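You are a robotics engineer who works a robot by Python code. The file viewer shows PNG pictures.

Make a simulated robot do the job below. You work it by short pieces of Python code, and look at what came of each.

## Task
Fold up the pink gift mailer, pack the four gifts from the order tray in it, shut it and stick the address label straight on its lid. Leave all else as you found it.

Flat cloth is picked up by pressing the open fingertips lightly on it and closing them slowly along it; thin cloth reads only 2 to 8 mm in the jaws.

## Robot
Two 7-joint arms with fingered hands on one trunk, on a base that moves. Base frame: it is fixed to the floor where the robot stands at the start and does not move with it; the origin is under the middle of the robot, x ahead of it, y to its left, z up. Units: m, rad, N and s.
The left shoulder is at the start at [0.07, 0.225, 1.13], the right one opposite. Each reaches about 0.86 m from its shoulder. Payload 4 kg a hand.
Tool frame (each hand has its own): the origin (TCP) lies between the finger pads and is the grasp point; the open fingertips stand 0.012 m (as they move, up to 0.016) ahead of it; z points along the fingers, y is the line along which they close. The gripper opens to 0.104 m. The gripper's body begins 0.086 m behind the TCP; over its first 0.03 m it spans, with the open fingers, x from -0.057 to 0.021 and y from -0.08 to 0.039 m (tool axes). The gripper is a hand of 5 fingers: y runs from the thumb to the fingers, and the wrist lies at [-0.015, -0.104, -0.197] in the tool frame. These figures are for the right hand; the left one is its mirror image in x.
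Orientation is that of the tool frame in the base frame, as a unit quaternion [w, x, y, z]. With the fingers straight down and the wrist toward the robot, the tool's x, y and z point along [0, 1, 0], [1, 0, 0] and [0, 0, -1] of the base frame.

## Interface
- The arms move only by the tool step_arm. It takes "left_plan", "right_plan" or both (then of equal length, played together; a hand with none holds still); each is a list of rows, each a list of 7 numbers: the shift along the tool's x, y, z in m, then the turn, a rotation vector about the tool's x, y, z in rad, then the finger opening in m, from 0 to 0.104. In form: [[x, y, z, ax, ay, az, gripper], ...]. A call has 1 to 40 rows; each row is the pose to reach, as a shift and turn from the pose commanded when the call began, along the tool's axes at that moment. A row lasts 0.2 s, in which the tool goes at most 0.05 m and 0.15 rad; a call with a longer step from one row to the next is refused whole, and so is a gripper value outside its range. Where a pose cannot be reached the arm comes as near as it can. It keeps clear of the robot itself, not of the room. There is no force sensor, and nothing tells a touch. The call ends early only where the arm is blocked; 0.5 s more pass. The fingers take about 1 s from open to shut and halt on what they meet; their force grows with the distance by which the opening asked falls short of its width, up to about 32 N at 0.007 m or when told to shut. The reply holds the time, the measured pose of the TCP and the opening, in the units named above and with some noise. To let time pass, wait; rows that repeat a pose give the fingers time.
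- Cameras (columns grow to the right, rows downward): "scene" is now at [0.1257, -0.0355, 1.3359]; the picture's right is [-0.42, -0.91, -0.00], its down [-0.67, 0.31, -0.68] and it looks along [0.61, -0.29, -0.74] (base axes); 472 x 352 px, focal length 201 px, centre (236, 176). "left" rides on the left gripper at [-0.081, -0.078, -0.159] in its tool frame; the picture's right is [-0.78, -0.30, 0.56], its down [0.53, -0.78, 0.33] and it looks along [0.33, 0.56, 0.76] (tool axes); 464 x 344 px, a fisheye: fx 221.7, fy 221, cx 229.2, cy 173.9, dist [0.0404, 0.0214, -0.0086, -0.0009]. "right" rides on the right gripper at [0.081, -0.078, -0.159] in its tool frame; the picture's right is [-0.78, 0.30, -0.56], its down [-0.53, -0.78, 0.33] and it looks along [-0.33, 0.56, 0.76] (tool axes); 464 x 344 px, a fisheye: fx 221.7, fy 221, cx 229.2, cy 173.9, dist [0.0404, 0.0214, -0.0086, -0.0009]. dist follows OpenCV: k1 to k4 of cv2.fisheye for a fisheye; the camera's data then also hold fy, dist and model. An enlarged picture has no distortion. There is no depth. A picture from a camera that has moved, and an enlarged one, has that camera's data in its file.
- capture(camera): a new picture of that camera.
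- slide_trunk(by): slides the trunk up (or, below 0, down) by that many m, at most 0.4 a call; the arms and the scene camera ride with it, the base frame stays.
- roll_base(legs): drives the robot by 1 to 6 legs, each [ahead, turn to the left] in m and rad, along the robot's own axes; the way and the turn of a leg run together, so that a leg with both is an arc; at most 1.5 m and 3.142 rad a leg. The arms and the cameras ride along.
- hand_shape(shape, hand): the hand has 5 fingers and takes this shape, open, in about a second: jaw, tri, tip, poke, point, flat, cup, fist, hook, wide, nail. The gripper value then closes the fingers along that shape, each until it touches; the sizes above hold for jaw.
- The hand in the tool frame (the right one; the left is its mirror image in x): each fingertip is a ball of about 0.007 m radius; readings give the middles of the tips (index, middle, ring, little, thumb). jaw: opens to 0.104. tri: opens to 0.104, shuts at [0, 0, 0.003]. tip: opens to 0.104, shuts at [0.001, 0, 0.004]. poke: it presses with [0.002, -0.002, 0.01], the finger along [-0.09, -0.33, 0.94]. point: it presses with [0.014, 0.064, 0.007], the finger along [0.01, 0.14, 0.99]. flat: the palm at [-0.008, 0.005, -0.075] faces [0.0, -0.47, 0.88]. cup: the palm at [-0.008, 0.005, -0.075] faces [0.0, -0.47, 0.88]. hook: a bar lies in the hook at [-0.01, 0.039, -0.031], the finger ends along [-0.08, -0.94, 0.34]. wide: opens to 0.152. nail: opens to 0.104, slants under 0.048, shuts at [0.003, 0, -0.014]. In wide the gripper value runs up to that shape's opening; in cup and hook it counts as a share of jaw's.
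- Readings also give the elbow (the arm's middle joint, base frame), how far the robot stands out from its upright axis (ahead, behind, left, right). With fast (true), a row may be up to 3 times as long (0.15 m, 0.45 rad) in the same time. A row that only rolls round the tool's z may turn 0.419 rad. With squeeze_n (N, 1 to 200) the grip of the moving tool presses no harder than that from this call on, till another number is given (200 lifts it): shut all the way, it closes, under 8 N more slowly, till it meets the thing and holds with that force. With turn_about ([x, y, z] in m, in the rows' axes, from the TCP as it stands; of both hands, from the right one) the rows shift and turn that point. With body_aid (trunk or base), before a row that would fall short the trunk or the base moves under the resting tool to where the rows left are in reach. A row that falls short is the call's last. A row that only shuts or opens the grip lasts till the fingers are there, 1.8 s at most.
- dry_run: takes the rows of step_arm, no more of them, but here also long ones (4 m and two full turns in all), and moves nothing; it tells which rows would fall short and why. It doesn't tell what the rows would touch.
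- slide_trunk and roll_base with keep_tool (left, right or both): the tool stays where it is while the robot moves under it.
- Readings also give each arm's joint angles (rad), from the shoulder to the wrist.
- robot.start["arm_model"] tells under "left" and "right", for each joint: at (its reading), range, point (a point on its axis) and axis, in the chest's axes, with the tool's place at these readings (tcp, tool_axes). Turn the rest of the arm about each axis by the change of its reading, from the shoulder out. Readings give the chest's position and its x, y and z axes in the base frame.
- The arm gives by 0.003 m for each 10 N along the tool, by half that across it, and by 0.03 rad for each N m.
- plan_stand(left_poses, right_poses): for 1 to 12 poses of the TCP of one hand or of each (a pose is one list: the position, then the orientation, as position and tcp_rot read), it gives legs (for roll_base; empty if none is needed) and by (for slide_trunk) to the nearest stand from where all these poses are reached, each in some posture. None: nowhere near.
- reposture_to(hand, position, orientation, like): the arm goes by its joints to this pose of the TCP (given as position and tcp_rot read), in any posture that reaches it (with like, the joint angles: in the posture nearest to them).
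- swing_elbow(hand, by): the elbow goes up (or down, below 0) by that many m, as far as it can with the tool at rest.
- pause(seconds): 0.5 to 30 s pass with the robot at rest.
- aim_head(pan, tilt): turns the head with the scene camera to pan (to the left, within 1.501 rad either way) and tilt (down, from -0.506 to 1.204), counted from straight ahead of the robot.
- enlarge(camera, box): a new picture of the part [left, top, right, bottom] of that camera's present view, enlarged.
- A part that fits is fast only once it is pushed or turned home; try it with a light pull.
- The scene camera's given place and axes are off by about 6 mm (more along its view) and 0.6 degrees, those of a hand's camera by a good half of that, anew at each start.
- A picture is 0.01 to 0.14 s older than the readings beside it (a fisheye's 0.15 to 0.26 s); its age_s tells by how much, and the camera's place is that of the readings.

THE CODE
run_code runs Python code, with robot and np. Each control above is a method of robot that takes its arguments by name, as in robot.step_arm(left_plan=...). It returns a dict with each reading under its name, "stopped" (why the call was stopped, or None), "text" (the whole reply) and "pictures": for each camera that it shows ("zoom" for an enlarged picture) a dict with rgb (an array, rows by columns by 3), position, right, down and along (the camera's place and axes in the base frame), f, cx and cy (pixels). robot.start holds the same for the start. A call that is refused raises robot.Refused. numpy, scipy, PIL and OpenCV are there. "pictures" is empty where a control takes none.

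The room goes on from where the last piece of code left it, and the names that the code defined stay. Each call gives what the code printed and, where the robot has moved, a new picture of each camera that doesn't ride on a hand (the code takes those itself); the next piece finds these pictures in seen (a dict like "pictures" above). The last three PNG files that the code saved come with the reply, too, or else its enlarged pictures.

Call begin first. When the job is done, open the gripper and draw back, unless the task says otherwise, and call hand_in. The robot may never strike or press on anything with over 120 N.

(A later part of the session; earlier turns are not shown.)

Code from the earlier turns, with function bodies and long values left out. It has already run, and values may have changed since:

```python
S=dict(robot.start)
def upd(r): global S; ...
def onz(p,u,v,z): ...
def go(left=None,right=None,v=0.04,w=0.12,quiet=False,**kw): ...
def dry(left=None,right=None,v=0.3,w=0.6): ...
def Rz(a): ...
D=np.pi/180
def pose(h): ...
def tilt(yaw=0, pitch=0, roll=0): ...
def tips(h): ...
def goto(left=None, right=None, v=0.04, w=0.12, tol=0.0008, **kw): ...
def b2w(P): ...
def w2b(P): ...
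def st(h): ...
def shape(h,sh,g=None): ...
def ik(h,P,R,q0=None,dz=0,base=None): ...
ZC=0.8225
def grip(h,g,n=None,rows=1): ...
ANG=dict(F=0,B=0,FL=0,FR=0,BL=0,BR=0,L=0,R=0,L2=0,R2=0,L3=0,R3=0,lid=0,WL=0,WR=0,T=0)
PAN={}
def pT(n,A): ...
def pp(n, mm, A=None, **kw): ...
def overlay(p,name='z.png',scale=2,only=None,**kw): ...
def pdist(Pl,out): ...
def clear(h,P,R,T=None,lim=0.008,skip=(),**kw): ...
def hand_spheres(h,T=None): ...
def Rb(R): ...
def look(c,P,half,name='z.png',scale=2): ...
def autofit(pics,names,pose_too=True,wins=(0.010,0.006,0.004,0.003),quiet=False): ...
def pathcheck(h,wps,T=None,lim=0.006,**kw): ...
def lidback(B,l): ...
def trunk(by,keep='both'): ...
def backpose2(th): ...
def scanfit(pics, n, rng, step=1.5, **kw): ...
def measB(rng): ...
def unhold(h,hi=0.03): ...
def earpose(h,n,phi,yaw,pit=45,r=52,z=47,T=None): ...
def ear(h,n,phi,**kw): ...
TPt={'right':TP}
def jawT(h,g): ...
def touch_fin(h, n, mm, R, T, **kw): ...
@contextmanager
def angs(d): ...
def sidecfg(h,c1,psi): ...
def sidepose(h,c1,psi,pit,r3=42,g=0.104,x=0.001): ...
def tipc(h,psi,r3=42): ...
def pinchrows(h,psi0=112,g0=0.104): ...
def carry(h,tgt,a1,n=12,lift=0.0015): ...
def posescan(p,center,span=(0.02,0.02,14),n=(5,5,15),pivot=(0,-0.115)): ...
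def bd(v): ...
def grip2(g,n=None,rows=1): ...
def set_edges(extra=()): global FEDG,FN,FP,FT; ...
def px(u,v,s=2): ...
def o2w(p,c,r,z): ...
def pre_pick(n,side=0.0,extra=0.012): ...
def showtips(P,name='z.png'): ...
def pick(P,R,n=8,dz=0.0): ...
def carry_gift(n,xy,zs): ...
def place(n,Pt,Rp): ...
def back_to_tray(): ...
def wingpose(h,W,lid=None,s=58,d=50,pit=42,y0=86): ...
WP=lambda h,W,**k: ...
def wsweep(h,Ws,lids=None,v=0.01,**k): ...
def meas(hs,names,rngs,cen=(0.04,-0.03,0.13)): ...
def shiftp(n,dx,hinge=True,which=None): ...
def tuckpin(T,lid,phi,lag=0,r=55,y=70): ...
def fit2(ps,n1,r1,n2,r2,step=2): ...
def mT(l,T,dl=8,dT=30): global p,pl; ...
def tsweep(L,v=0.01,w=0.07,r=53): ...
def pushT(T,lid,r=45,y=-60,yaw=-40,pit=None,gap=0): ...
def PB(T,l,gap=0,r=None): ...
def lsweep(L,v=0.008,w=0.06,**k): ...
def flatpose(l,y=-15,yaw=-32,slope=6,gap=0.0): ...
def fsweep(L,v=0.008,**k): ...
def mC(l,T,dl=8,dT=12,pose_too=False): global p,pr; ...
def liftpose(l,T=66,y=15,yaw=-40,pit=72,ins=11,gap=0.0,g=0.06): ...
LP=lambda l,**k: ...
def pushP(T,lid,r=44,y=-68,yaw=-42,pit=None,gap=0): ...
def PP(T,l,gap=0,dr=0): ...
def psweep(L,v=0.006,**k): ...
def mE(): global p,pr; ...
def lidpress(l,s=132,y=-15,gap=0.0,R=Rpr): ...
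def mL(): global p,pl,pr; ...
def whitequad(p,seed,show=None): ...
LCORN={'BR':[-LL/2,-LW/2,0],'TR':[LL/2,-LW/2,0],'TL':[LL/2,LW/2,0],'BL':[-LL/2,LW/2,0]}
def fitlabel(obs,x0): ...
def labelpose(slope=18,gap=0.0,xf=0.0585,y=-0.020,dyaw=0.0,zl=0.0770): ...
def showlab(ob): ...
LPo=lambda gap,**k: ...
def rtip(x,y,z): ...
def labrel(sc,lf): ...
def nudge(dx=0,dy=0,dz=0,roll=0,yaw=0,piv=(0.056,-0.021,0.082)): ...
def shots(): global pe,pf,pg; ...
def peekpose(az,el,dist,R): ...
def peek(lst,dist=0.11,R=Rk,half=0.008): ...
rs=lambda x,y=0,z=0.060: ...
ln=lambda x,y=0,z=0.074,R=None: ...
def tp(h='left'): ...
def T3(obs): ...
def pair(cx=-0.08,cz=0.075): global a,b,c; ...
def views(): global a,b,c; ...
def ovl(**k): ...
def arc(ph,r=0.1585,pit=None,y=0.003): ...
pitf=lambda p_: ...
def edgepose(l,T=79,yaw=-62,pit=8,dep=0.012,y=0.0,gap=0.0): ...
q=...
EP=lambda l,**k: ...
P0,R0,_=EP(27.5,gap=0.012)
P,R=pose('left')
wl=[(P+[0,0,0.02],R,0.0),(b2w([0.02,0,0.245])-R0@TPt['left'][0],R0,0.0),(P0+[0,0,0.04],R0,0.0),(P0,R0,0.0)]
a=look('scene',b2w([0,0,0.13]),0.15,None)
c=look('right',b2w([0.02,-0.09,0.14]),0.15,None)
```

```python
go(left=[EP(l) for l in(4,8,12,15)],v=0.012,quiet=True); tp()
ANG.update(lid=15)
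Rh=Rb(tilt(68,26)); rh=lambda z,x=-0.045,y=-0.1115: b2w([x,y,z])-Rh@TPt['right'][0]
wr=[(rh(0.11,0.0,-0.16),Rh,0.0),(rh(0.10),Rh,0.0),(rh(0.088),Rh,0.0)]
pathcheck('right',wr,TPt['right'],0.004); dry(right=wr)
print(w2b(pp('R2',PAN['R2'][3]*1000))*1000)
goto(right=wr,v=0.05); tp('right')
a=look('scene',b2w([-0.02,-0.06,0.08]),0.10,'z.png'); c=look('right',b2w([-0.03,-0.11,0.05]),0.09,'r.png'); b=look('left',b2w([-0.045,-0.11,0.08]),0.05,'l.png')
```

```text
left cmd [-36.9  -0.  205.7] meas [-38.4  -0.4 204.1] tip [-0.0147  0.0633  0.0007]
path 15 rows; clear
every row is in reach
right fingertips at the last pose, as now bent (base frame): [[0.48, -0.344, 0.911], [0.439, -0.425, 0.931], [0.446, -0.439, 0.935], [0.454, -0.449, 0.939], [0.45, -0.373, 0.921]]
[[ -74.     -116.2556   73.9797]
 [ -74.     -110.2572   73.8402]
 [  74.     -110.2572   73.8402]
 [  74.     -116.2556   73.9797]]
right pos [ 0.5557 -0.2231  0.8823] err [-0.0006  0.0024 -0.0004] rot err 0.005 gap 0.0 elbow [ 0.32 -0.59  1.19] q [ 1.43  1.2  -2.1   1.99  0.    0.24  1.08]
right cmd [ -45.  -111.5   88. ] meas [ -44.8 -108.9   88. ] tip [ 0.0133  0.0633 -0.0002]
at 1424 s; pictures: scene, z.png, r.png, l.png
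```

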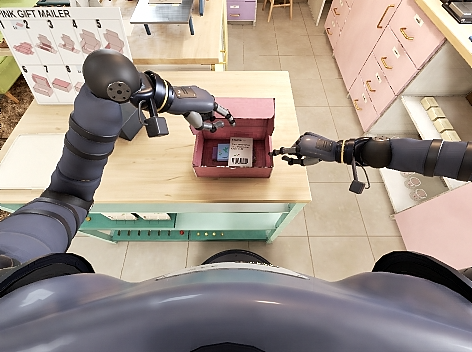

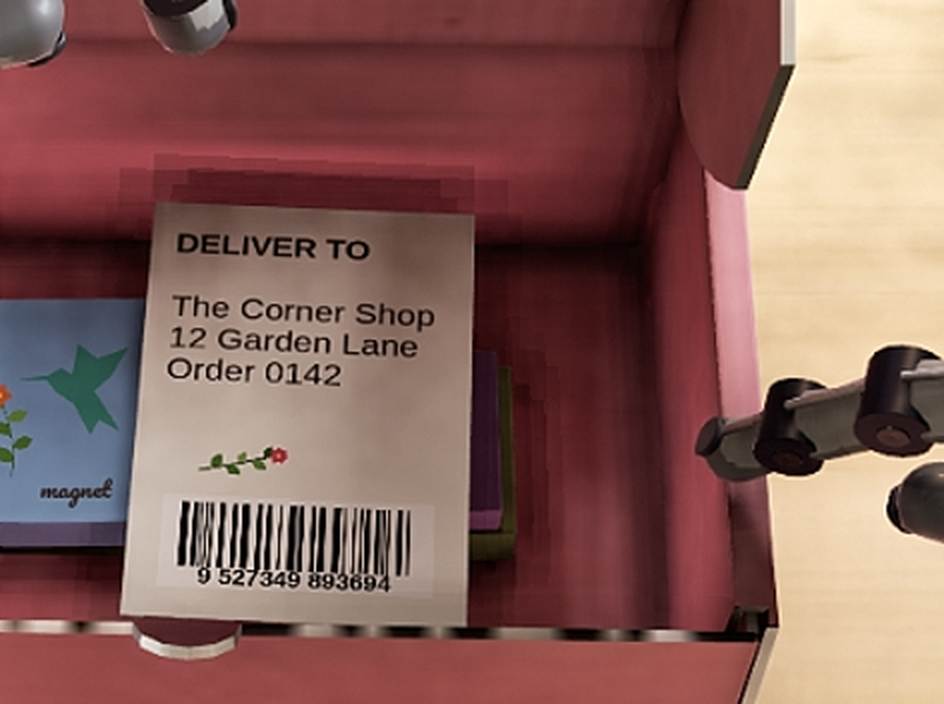

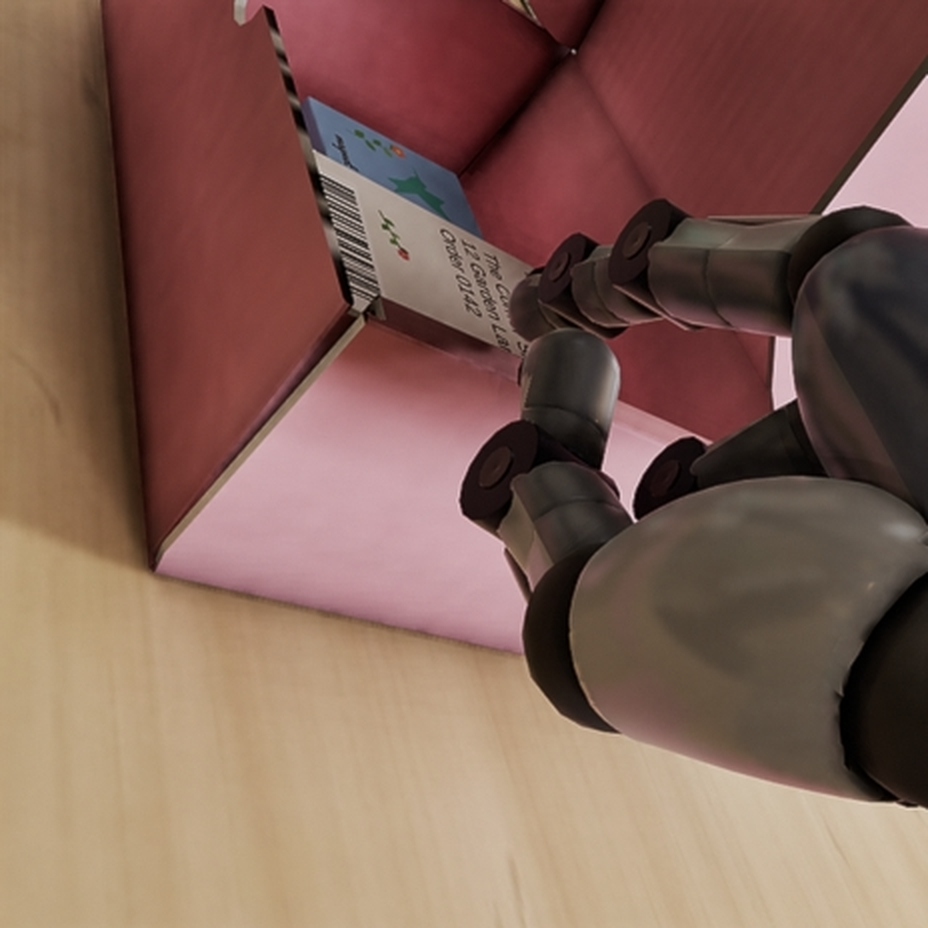

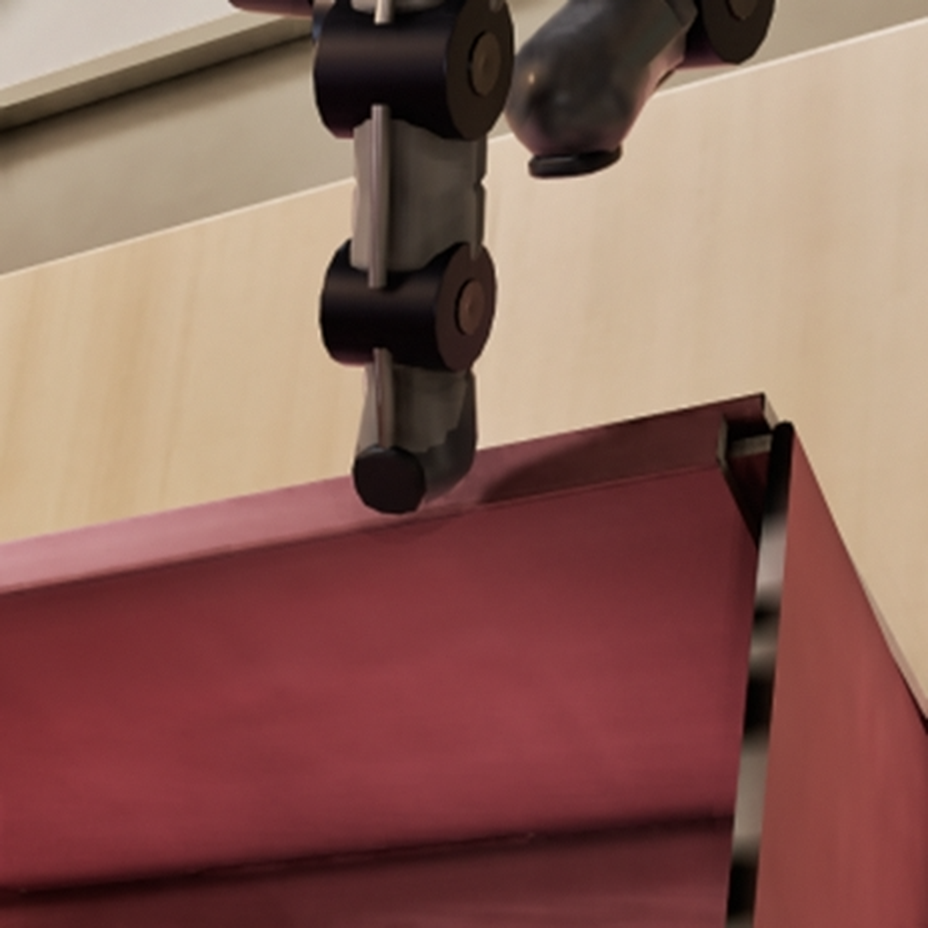

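```python
go(right=[(rh(0.088,y=-0.1175),),(rh(0.0785,y=-0.1175),)],v=0.008,quiet=True); tp('right')
b=look('left',b2w([-0.045,-0.11,0.08]),0.05,'l.png')
go(left=[EP(l) for l in(12,6,0,-6,-12)],v=0.015,quiet=True); tp(); tp('right')
a=look('scene',b2w([0,0,0.13]),0.15,None); c=look('right',b2w([-0.03,-0.11,0.05]),0.09,'r.png')
overlay(a,'z.png',only=['F','lid','T','L2','R2'],lid=-12)
```

```text
right cmd [ -45.  -117.5   78.5] meas [ -47.9 -114.5   81.4] tip [ 0.0138  0.0644 -0.0006]
left cmd [ 37.7   0.  239.9] meas [ 36.4   0.5 236.9] tip [-0.0141  0.062   0.0003]
right cmd [ -45.  -117.5   78.5] meas [ -47.9 -114.3   79.9] tip [ 0.0144  0.063  -0.0001]
at 1427 s; pictures: scene, l.png, r.png, z.png
```

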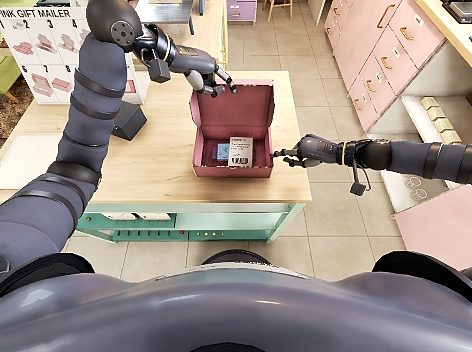

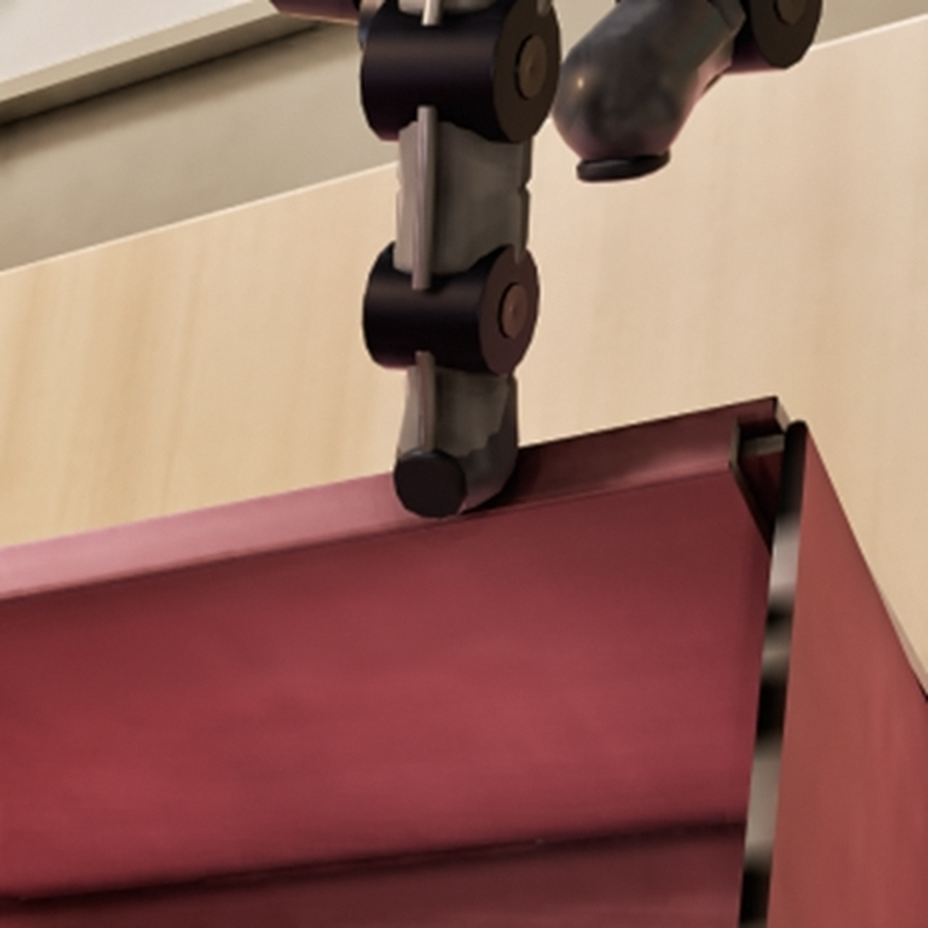

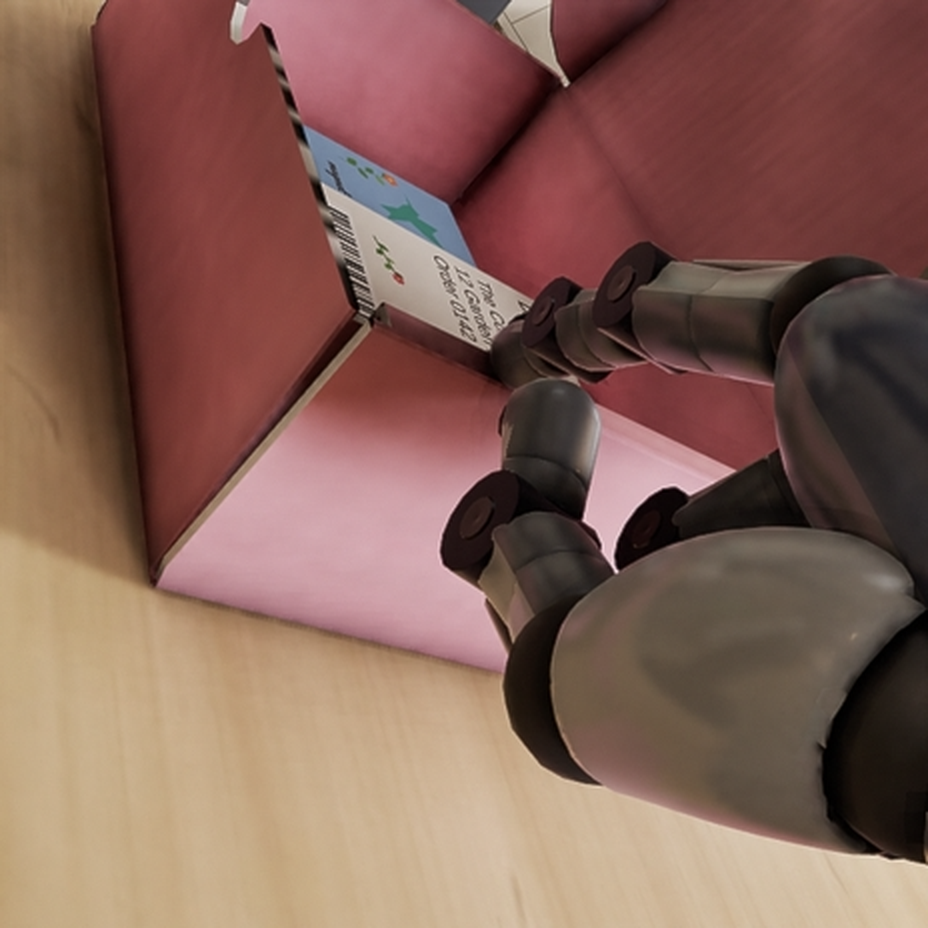

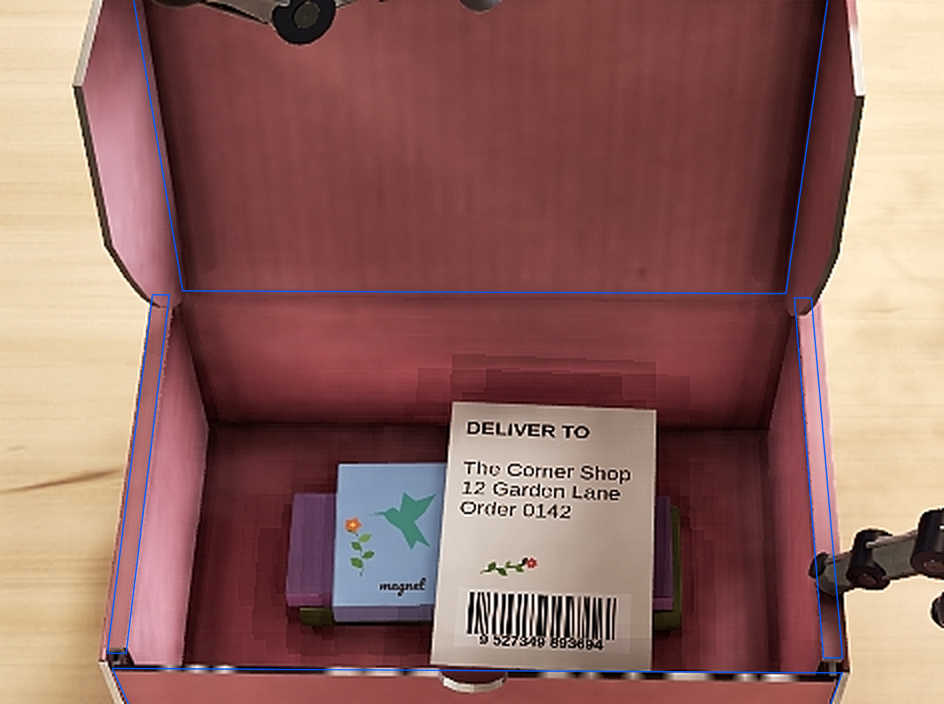

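```python
go(left=[EP(l) for l in(-17,-22,-28)],v=0.015,quiet=True); tp(); tp('right')
upd(robot.pause(seconds=30))
go(left=[EP(l) for l in(-22,-16,-10,-4)],v=0.012,quiet=True); tp()
a=look('scene',b2w([0.02,0,0.15]),0.18,None); c=look('right',b2w([0.03,-0.05,0.16]),0.12,None)
overlay(a,'z.png',only=['F','lid','T','L2','R2'],lid=-15); overlay(c,'r.png',only=['F','lid','T','WR','R2'],lid=-15)
```

```text
left cmd [ 86.5  -0.  242.6] meas [ 85.   -1.8 241.6] tip [-0.0145  0.0629  0.0003]
right cmd [ -45.  -117.5   78.5] meas [ -47.7 -114.    79.7] tip [ 0.0144  0.063  -0.0001]
left cmd [ 14.   -0.  233.5] meas [ 12.7  -0.6 234. ] tip [-0.0147  0.0636  0.    ]
at 1461 s; pictures: scene, z.png, r.png
```

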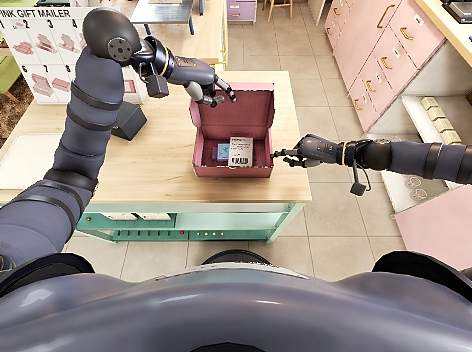

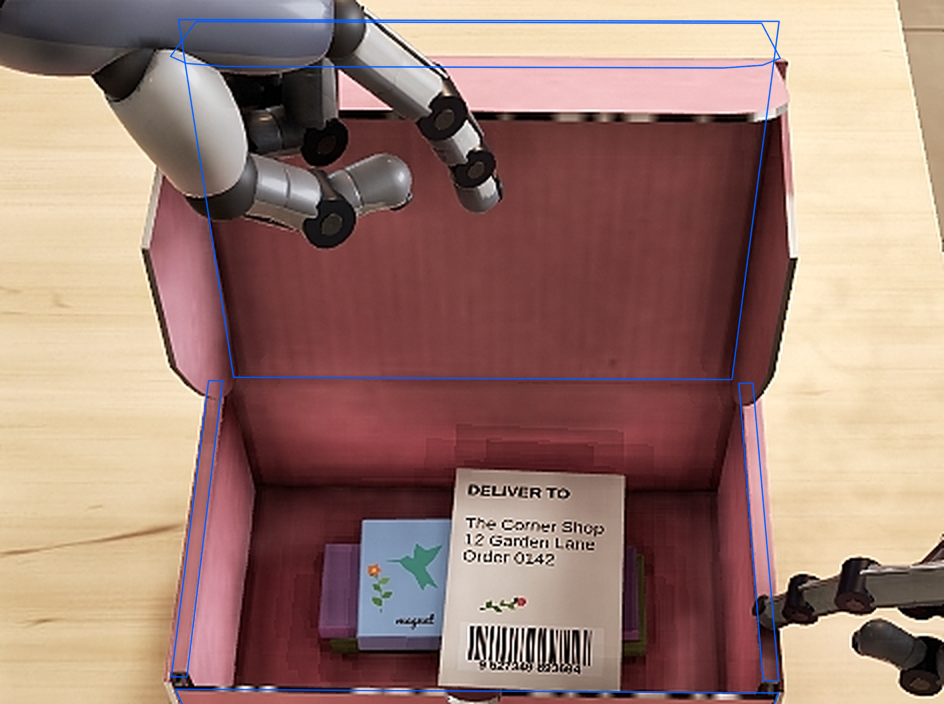

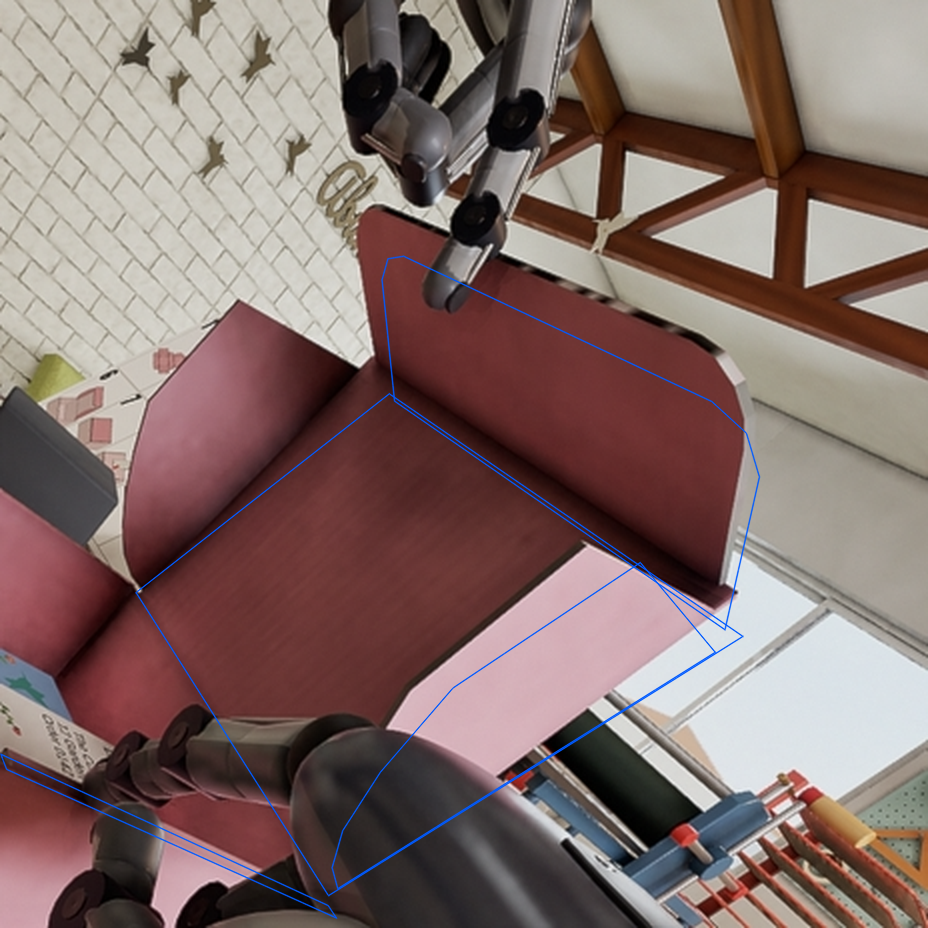

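```python
wl=[EP(l) for l in(-10,-16,-22,-28,-33,-38,-43)]
for l in(-33,-43):
    P,R,_=EP(l)
    with angs({'lid':l,'T':79}): print(clear('left',P,R,TPt['left'],0.008))
go(left=wl,v=0.018,quiet=True); tp(); tp('right')
a=look('scene',b2w([0.03,0,0.13]),0.18,'l.png')
upd(robot.pause(seconds=30))
go(left=[EP(l) for l in(-38,-33,-28,-22,-16,-10,-4)],v=0.014,quiet=True); tp()
upd(robot.pause(seconds=3))
a=look('scene',b2w([0.02,0,0.15]),0.19,None); c=look('right',b2w([0.05,-0.05,0.16]),0.12,None)
fit2([a,c],'lid',(-35,-5),'T',(60,95))
overlay(a,'z.png',only=['F','lid','T','L2','R2']); overlay(c,'r.png',only=['F','lid','T','WR','R2'])
```

```text
[('T', 'index2', -1)]
[('T', 'index2', -1)]
left cmd [131.3  -0.  232.8] meas [131.6  -2.4 234.5] tip [-0.0137  0.0645  0.0001]
right cmd [ -45.  -117.5   78.5] meas [ -47.6 -114.4   79.8] tip [ 0.014   0.0633 -0.0005]
left cmd [ 14.   -0.  233.5] meas [ 12.   -2.5 232.4] tip [-0.0139  0.063   0.001 ]
[[101.8, -20.0, 72.0], [97.9, -20.0, 74.0], [94.7, -19.0, 72.0]]
at 1500 s; pictures: scene, l.png, z.png, r.png
```

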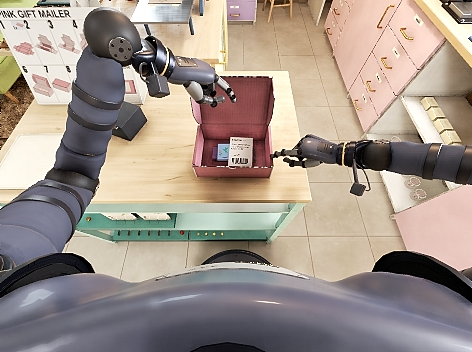

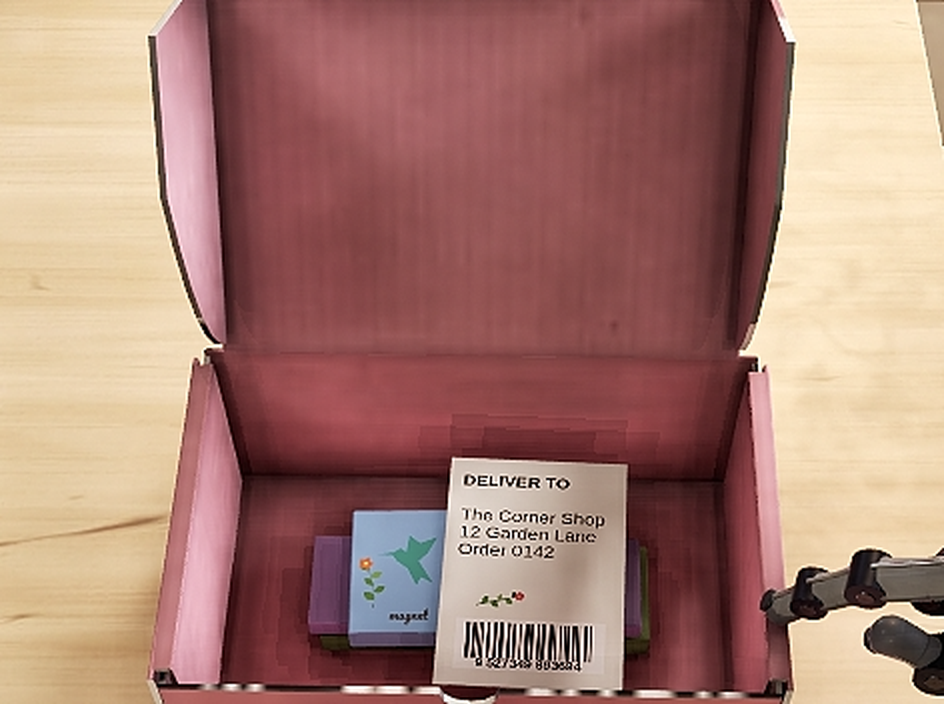

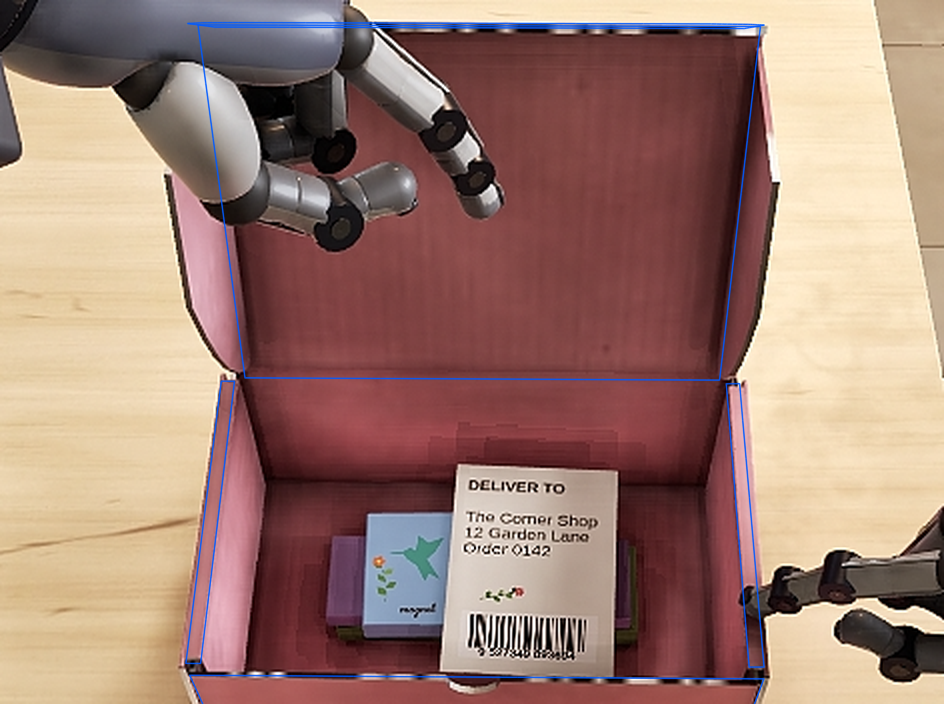

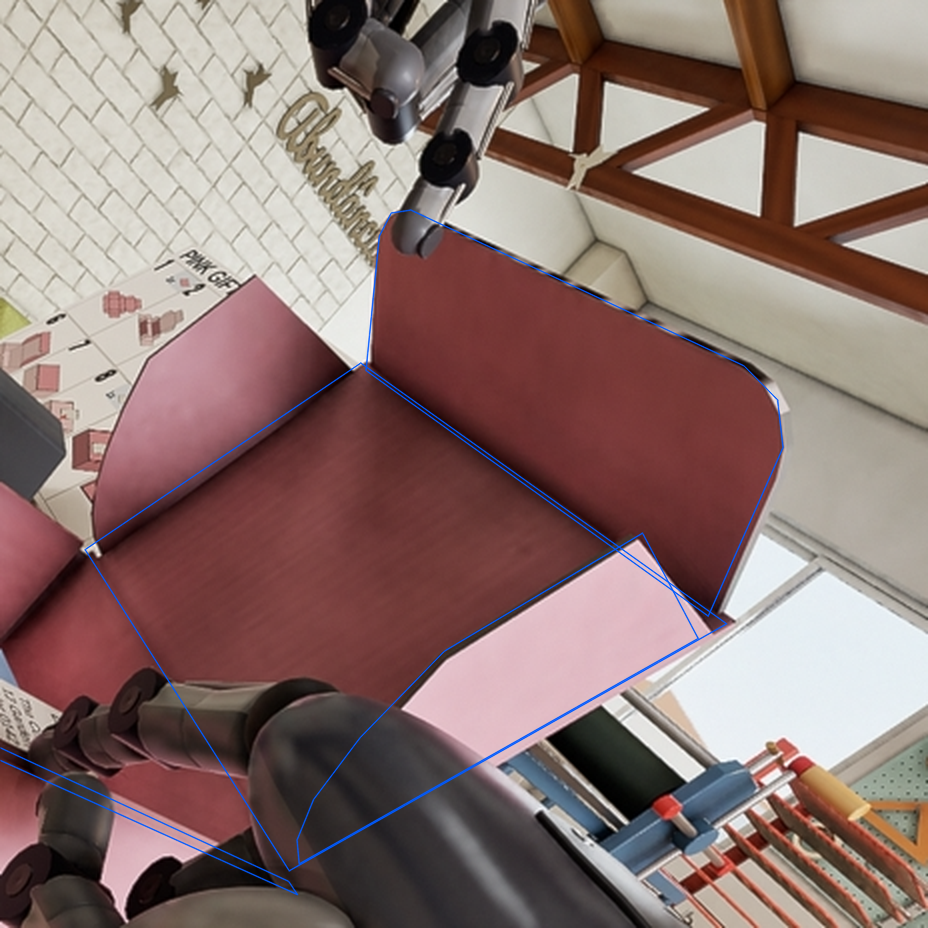

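```python
go(right=[(rh(0.09,y=-0.1175),),(rh(0.13,-0.04,-0.17),)],v=0.03,quiet=True)
Rg=Rb(tilt(-90,0))
wl=[(b2w([-0.06,0.03,0.19]),Rb(tilt(-80,2)),0.0)]
pathcheck('left',wl,TPt['left'],0.01); goto(left=wl,v=0.05)
shape('left','jaw',0.104)
a=look('scene',b2w([0,-0.02,0.036]),0.07,'z.png'); c=look('right',b2w([0,-0.02,0.036]),0.07,'r.png'); d_=look('scene',np.array([0.75,0.35,0.88]),0.09,'l.png')
```

```text
path 5 rows; clear
left pos [ 0.5526 -0.026   1.0127] err [-0.0008  0.0006  0.0002] rot err 0.003 gap 0.0001 elbow [0.42 0.28 1.01] q [ 0.76  0.39 -0.58  2.05  1.23 -1.68 -0.27]
left jaw [[-0.0066, 0.059, 0.0031], [0.0104, 0.0549, 0.0041], [0.0284, 0.0545, 0.0012], [0.0425, 0.0485, -0.0153], [-0.0011, -0.054, 0.0029]] 0.0969
at 1504 s; pictures: scene, z.png, r.png, l.png
```

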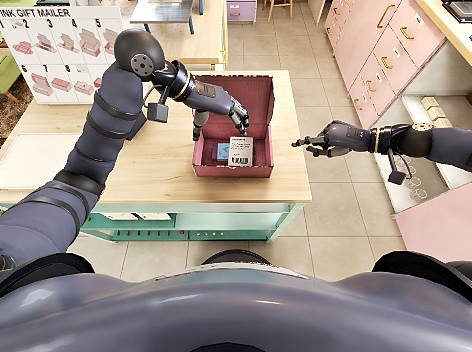

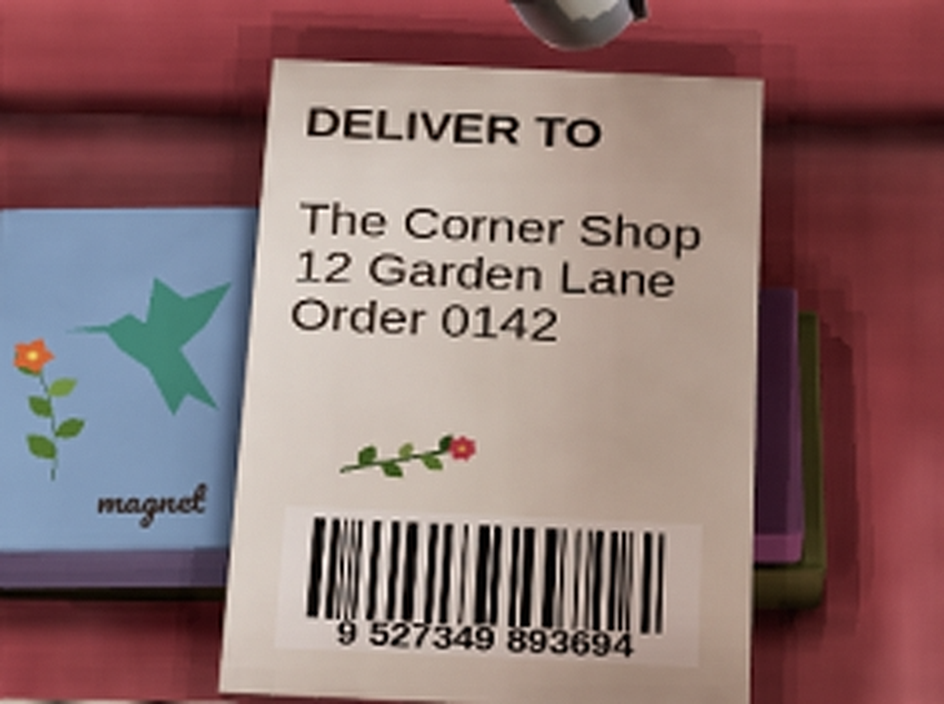

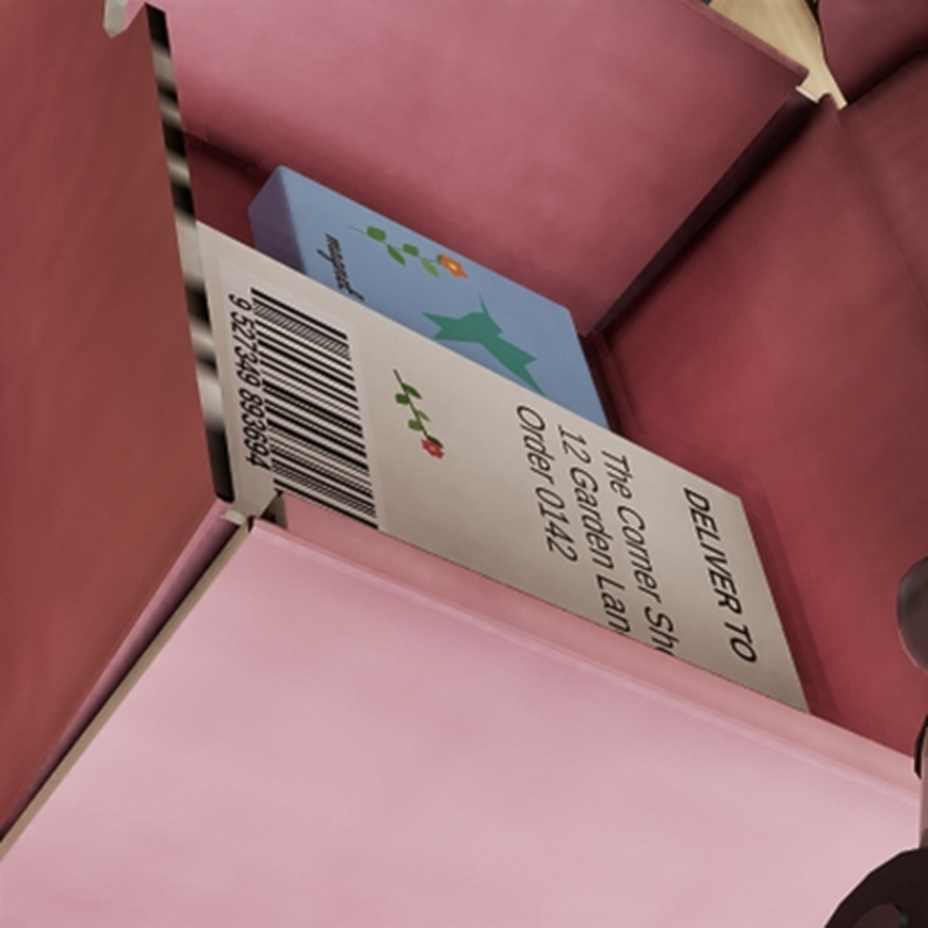

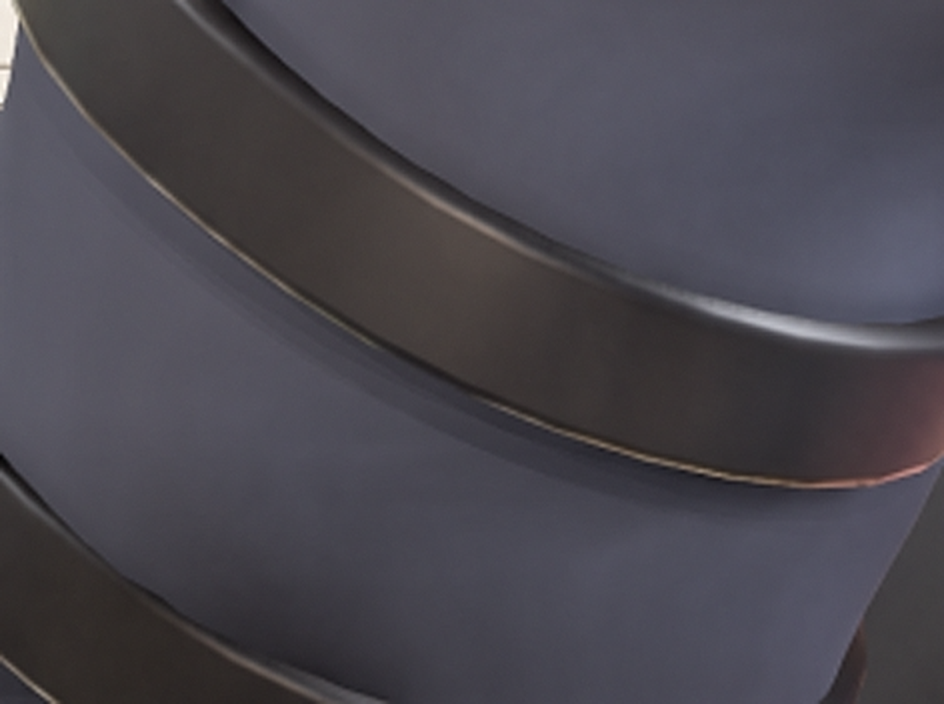

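```python
print(LCORN)
T3([(a,(461,448)),(c,(432,449))]); T3([(a,(274,59)),(c,(739,497))])
goto(left=(b2w([-0.046,-0.02,0.12]),Rg,0.096),v=0.04)
print(S['left_fingertips'],S['left_finger_gap'])
b=look('left',b2w([-0.01,-0.02,0.036]),0.075,'l.png'); a=look('scene',b2w([-0.01,-0.02,0.036]),0.08,'z.png'); c=look('right',b2w([0,-0.02,0.036]),0.07,'r.png')
```

```text
{'BR': [-0.057, -0.03775, 0], 'TR': [0.057, -0.03775, 0], 'TL': [0.057, 0.03775, 0], 'BL': [-0.057, 0.03775, 0]}
[-12.4 -17.8  35.8] [0.0013, 0.0013]
[58.2 11.  36.6] [0.0014, 0.0014]
left pos [ 0.5661 -0.0755  0.9427] err [-0.0003  0.0014  0.0002] rot err 0.005 gap 0.0954 elbow [0.42 0.24 0.99] q [ 0.74  0.29 -0.74  1.84  1.16 -1.58 -0.52]
[[-0.0062, 0.0552, 0.0035], [0.0104, 0.0549, 0.0041], [0.0269, 0.0562, -0.0011], [0.043, 0.055, -0.0181], [0.0, -0.0567, 0.0024]] 0.0954
at 1506 s; pictures: scene, l.png, z.png, r.png
```

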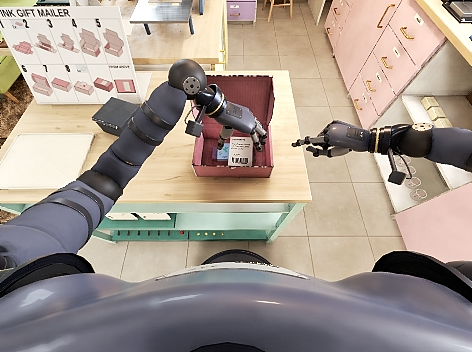

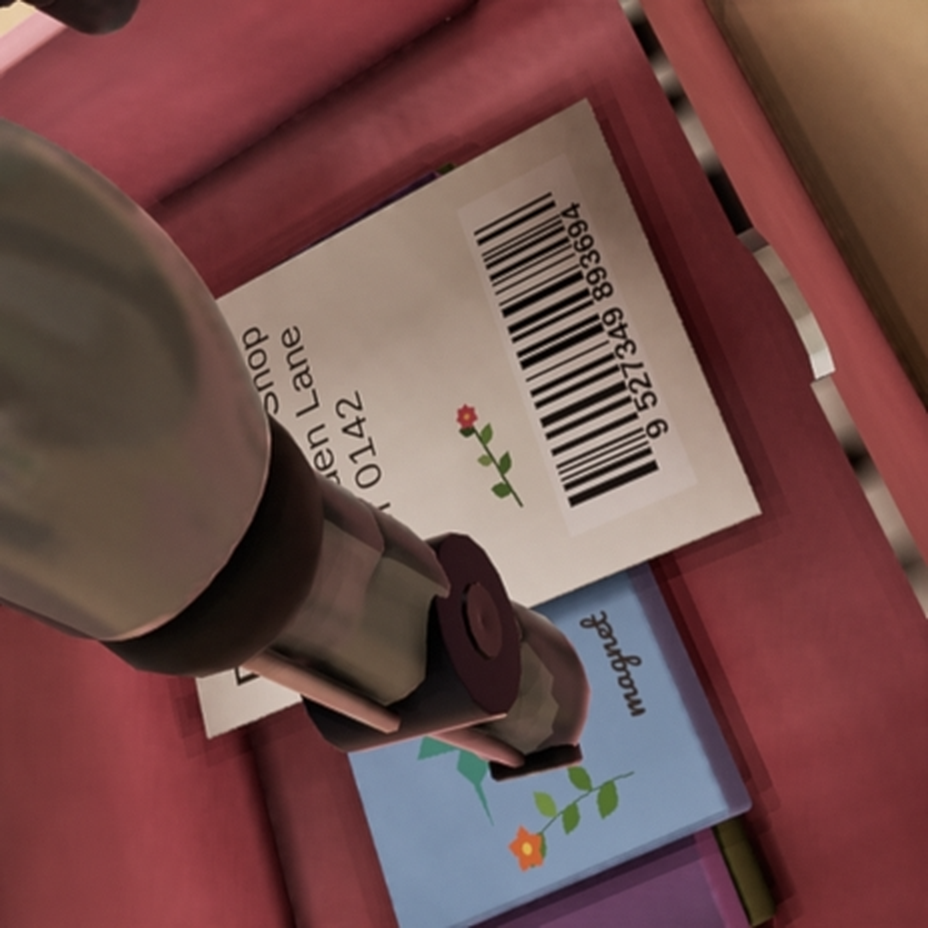

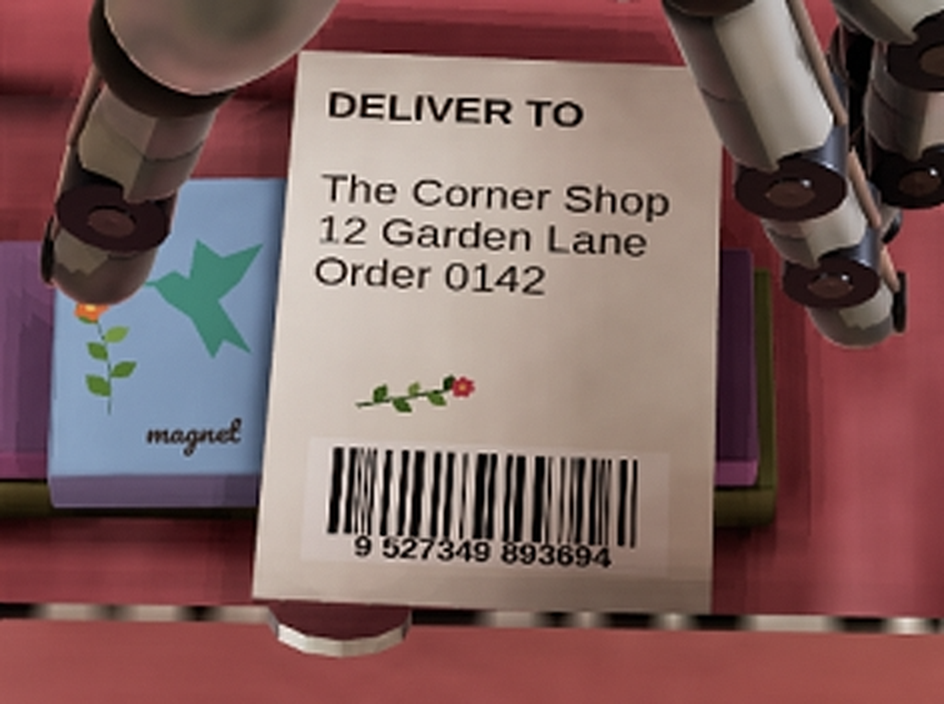

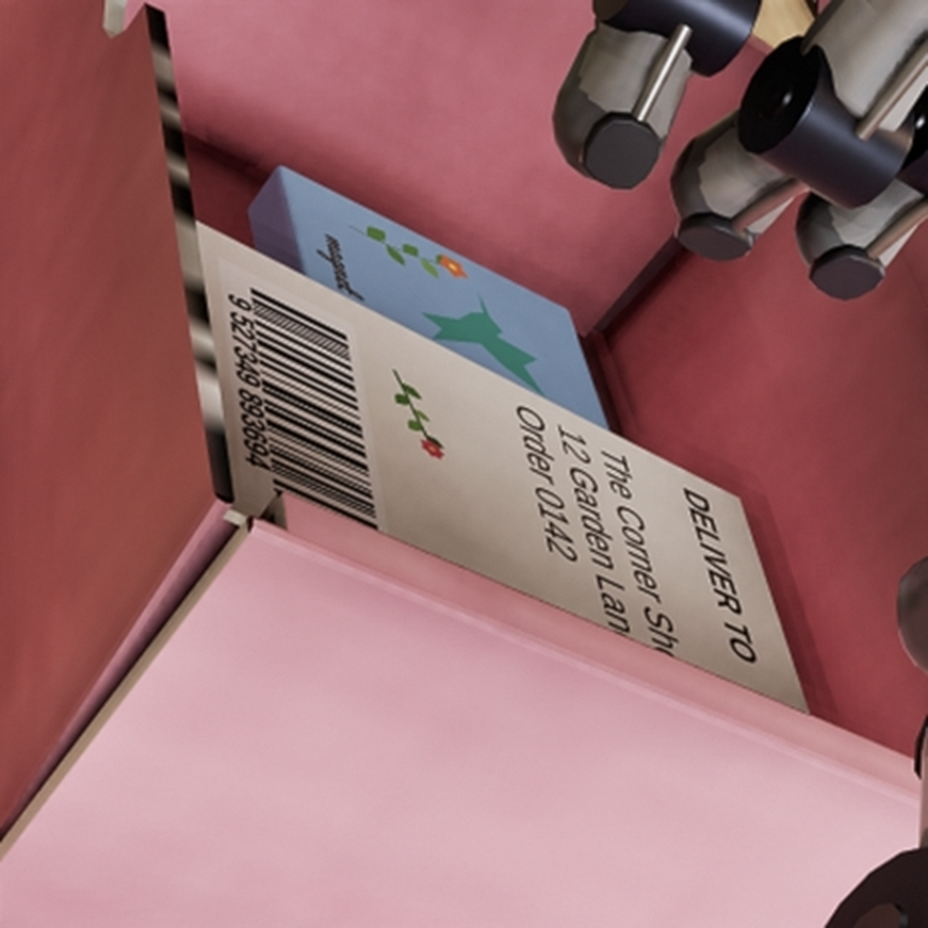

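```python
cL,RL=showlab([('BR',b,586,99),('BL',b,762,513),('TL',b,208,738),('TL',a,299,52),('BL',a,252,597),('TL',c,739,497)])
T3([(b,(467,416)),(c,(432,449))]); T3([(b,(467,416)),(c,(432,449)),(a,(462,387))])
T3([(b,(208,738)),(c,(739,497))])
T3([(b,(730,812)),(c,(281,167))]); T3([(b,(526,849)),(c,(452,267))])
for uv in [(586,99),(762,513),(208,738)]: print((w2b(onz(b,*px(*uv),ZC+0.036))*1000).round(1))
print('blue edge',(w2b(onz(b,*px(628,570),ZC+0.033))*1000).round(1))
print((w2b(tips('left'))*1000).round(1))
```

```text
centre [  0.1 -23.8  36.2] ypr [-2.52  0.48  0.05] res 1.3
{'BR': [-58.5, -59.0, 36.6], 'TR': [55.4, -64.1, 35.7], 'TL': [58.7, 11.4, 35.7], 'BL': [-55.2, 16.4, 36.7]}
[-12.5 -18.6  36.5] [0.001, 0.001]
[-12.8 -18.2  36.1] [0.0006, 0.0015, 0.0011]
[58.4 10.8 36.7] [0.0011, 0.0011]
[-29.5  50.4  34.9] [0.0011, 0.0011]
[ 4.2 45.2 35.3] [0.0008, 0.0008]
[-57.7 -59.   36. ]
[-54.7  16.   36. ]
[57.6 11.1 36. ]
blue edge [-29.4  14.8  33. ]
[[-52.7 -73.8 116.7]
 [-36.1 -73.6 116.1]
 [-19.6 -74.9 121.3]
 [ -3.5 -73.8 138.2]
 [-46.1  38.1 117.8]]
at 1506 s; pictures: none, as the robot has not moved
```

```python
shape('left','tri',0.104); grip('left',0.090,n=2,rows=2)
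Tt=np.array(S['left_fingertips'])
RL0=Rb(Rz(-2.5*D)); Rg=RL0@tilt(-90,0)
Pg=cL+RL0@np.array([-0.043,0,0]); Pg[2]=ZC+0.0362+0.0035
wl=[(Pg+[0,0,0.05],Rg,0.09),(Pg+[0,0,0.012],Rg,0.09)]
pathcheck('left',wl+[(Pg,Rg,0.09)],Tt,0.008)
goto(left=wl,v=0.03)
print(S['left_fingertips'],S['left_finger_gap']); print((w2b(tips('left'))*1000).round(1))
b=look('left',b2w([-0.04,-0.02,0.04]),0.06,'l.png'); a=look('scene',b2w([-0.03,-0.02,0.04]),0.06,'z.png'); c=look('right',b2w([-0.04,-0.0,0.045]),0.05,'r.png')
```

```text
left tri [[-0.0077, 0.056, 0.0041], [0.0094, 0.0596, 0.004], [0.0247, -0.0076, -0.0499], [0.0364, -0.0089, -0.0561], [0.0, -0.0583, 0.0019]] 0.0978
left gap 0.0939 [[-0.0079, 0.0482, 0.0056], [0.0089, 0.0516, 0.0038], [0.0243, -0.007, -0.0552], [0.0371, -0.0081, -0.0615], [-0.0002, -0.0534, 0.0033]]
path 7 rows; clear
left pos [ 0.5693 -0.078   0.8746] err [-0.0002  0.0009  0.0004] rot err 0.005 gap 0.0939 elbow [0.39 0.25 0.97] q [ 0.64  0.29 -0.78  1.74  1.1  -1.47 -0.68]
[[-0.0079, 0.0482, 0.0056], [0.0089, 0.0516, 0.0038], [0.0243, -0.007, -0.0552], [0.0371, -0.0081, -0.0615], [0.0004, -0.0543, 0.0031]] 0.0939
[[-52.9 -68.9  46.4]
 [-36.3 -73.   48.3]
 [-18.7 -15.1 107.4]
 [ -5.9 -14.5 113.8]
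 [-40.4  33.2  49. ]]
at 1511 s; pictures: scene, l.png, z.png, r.png
```

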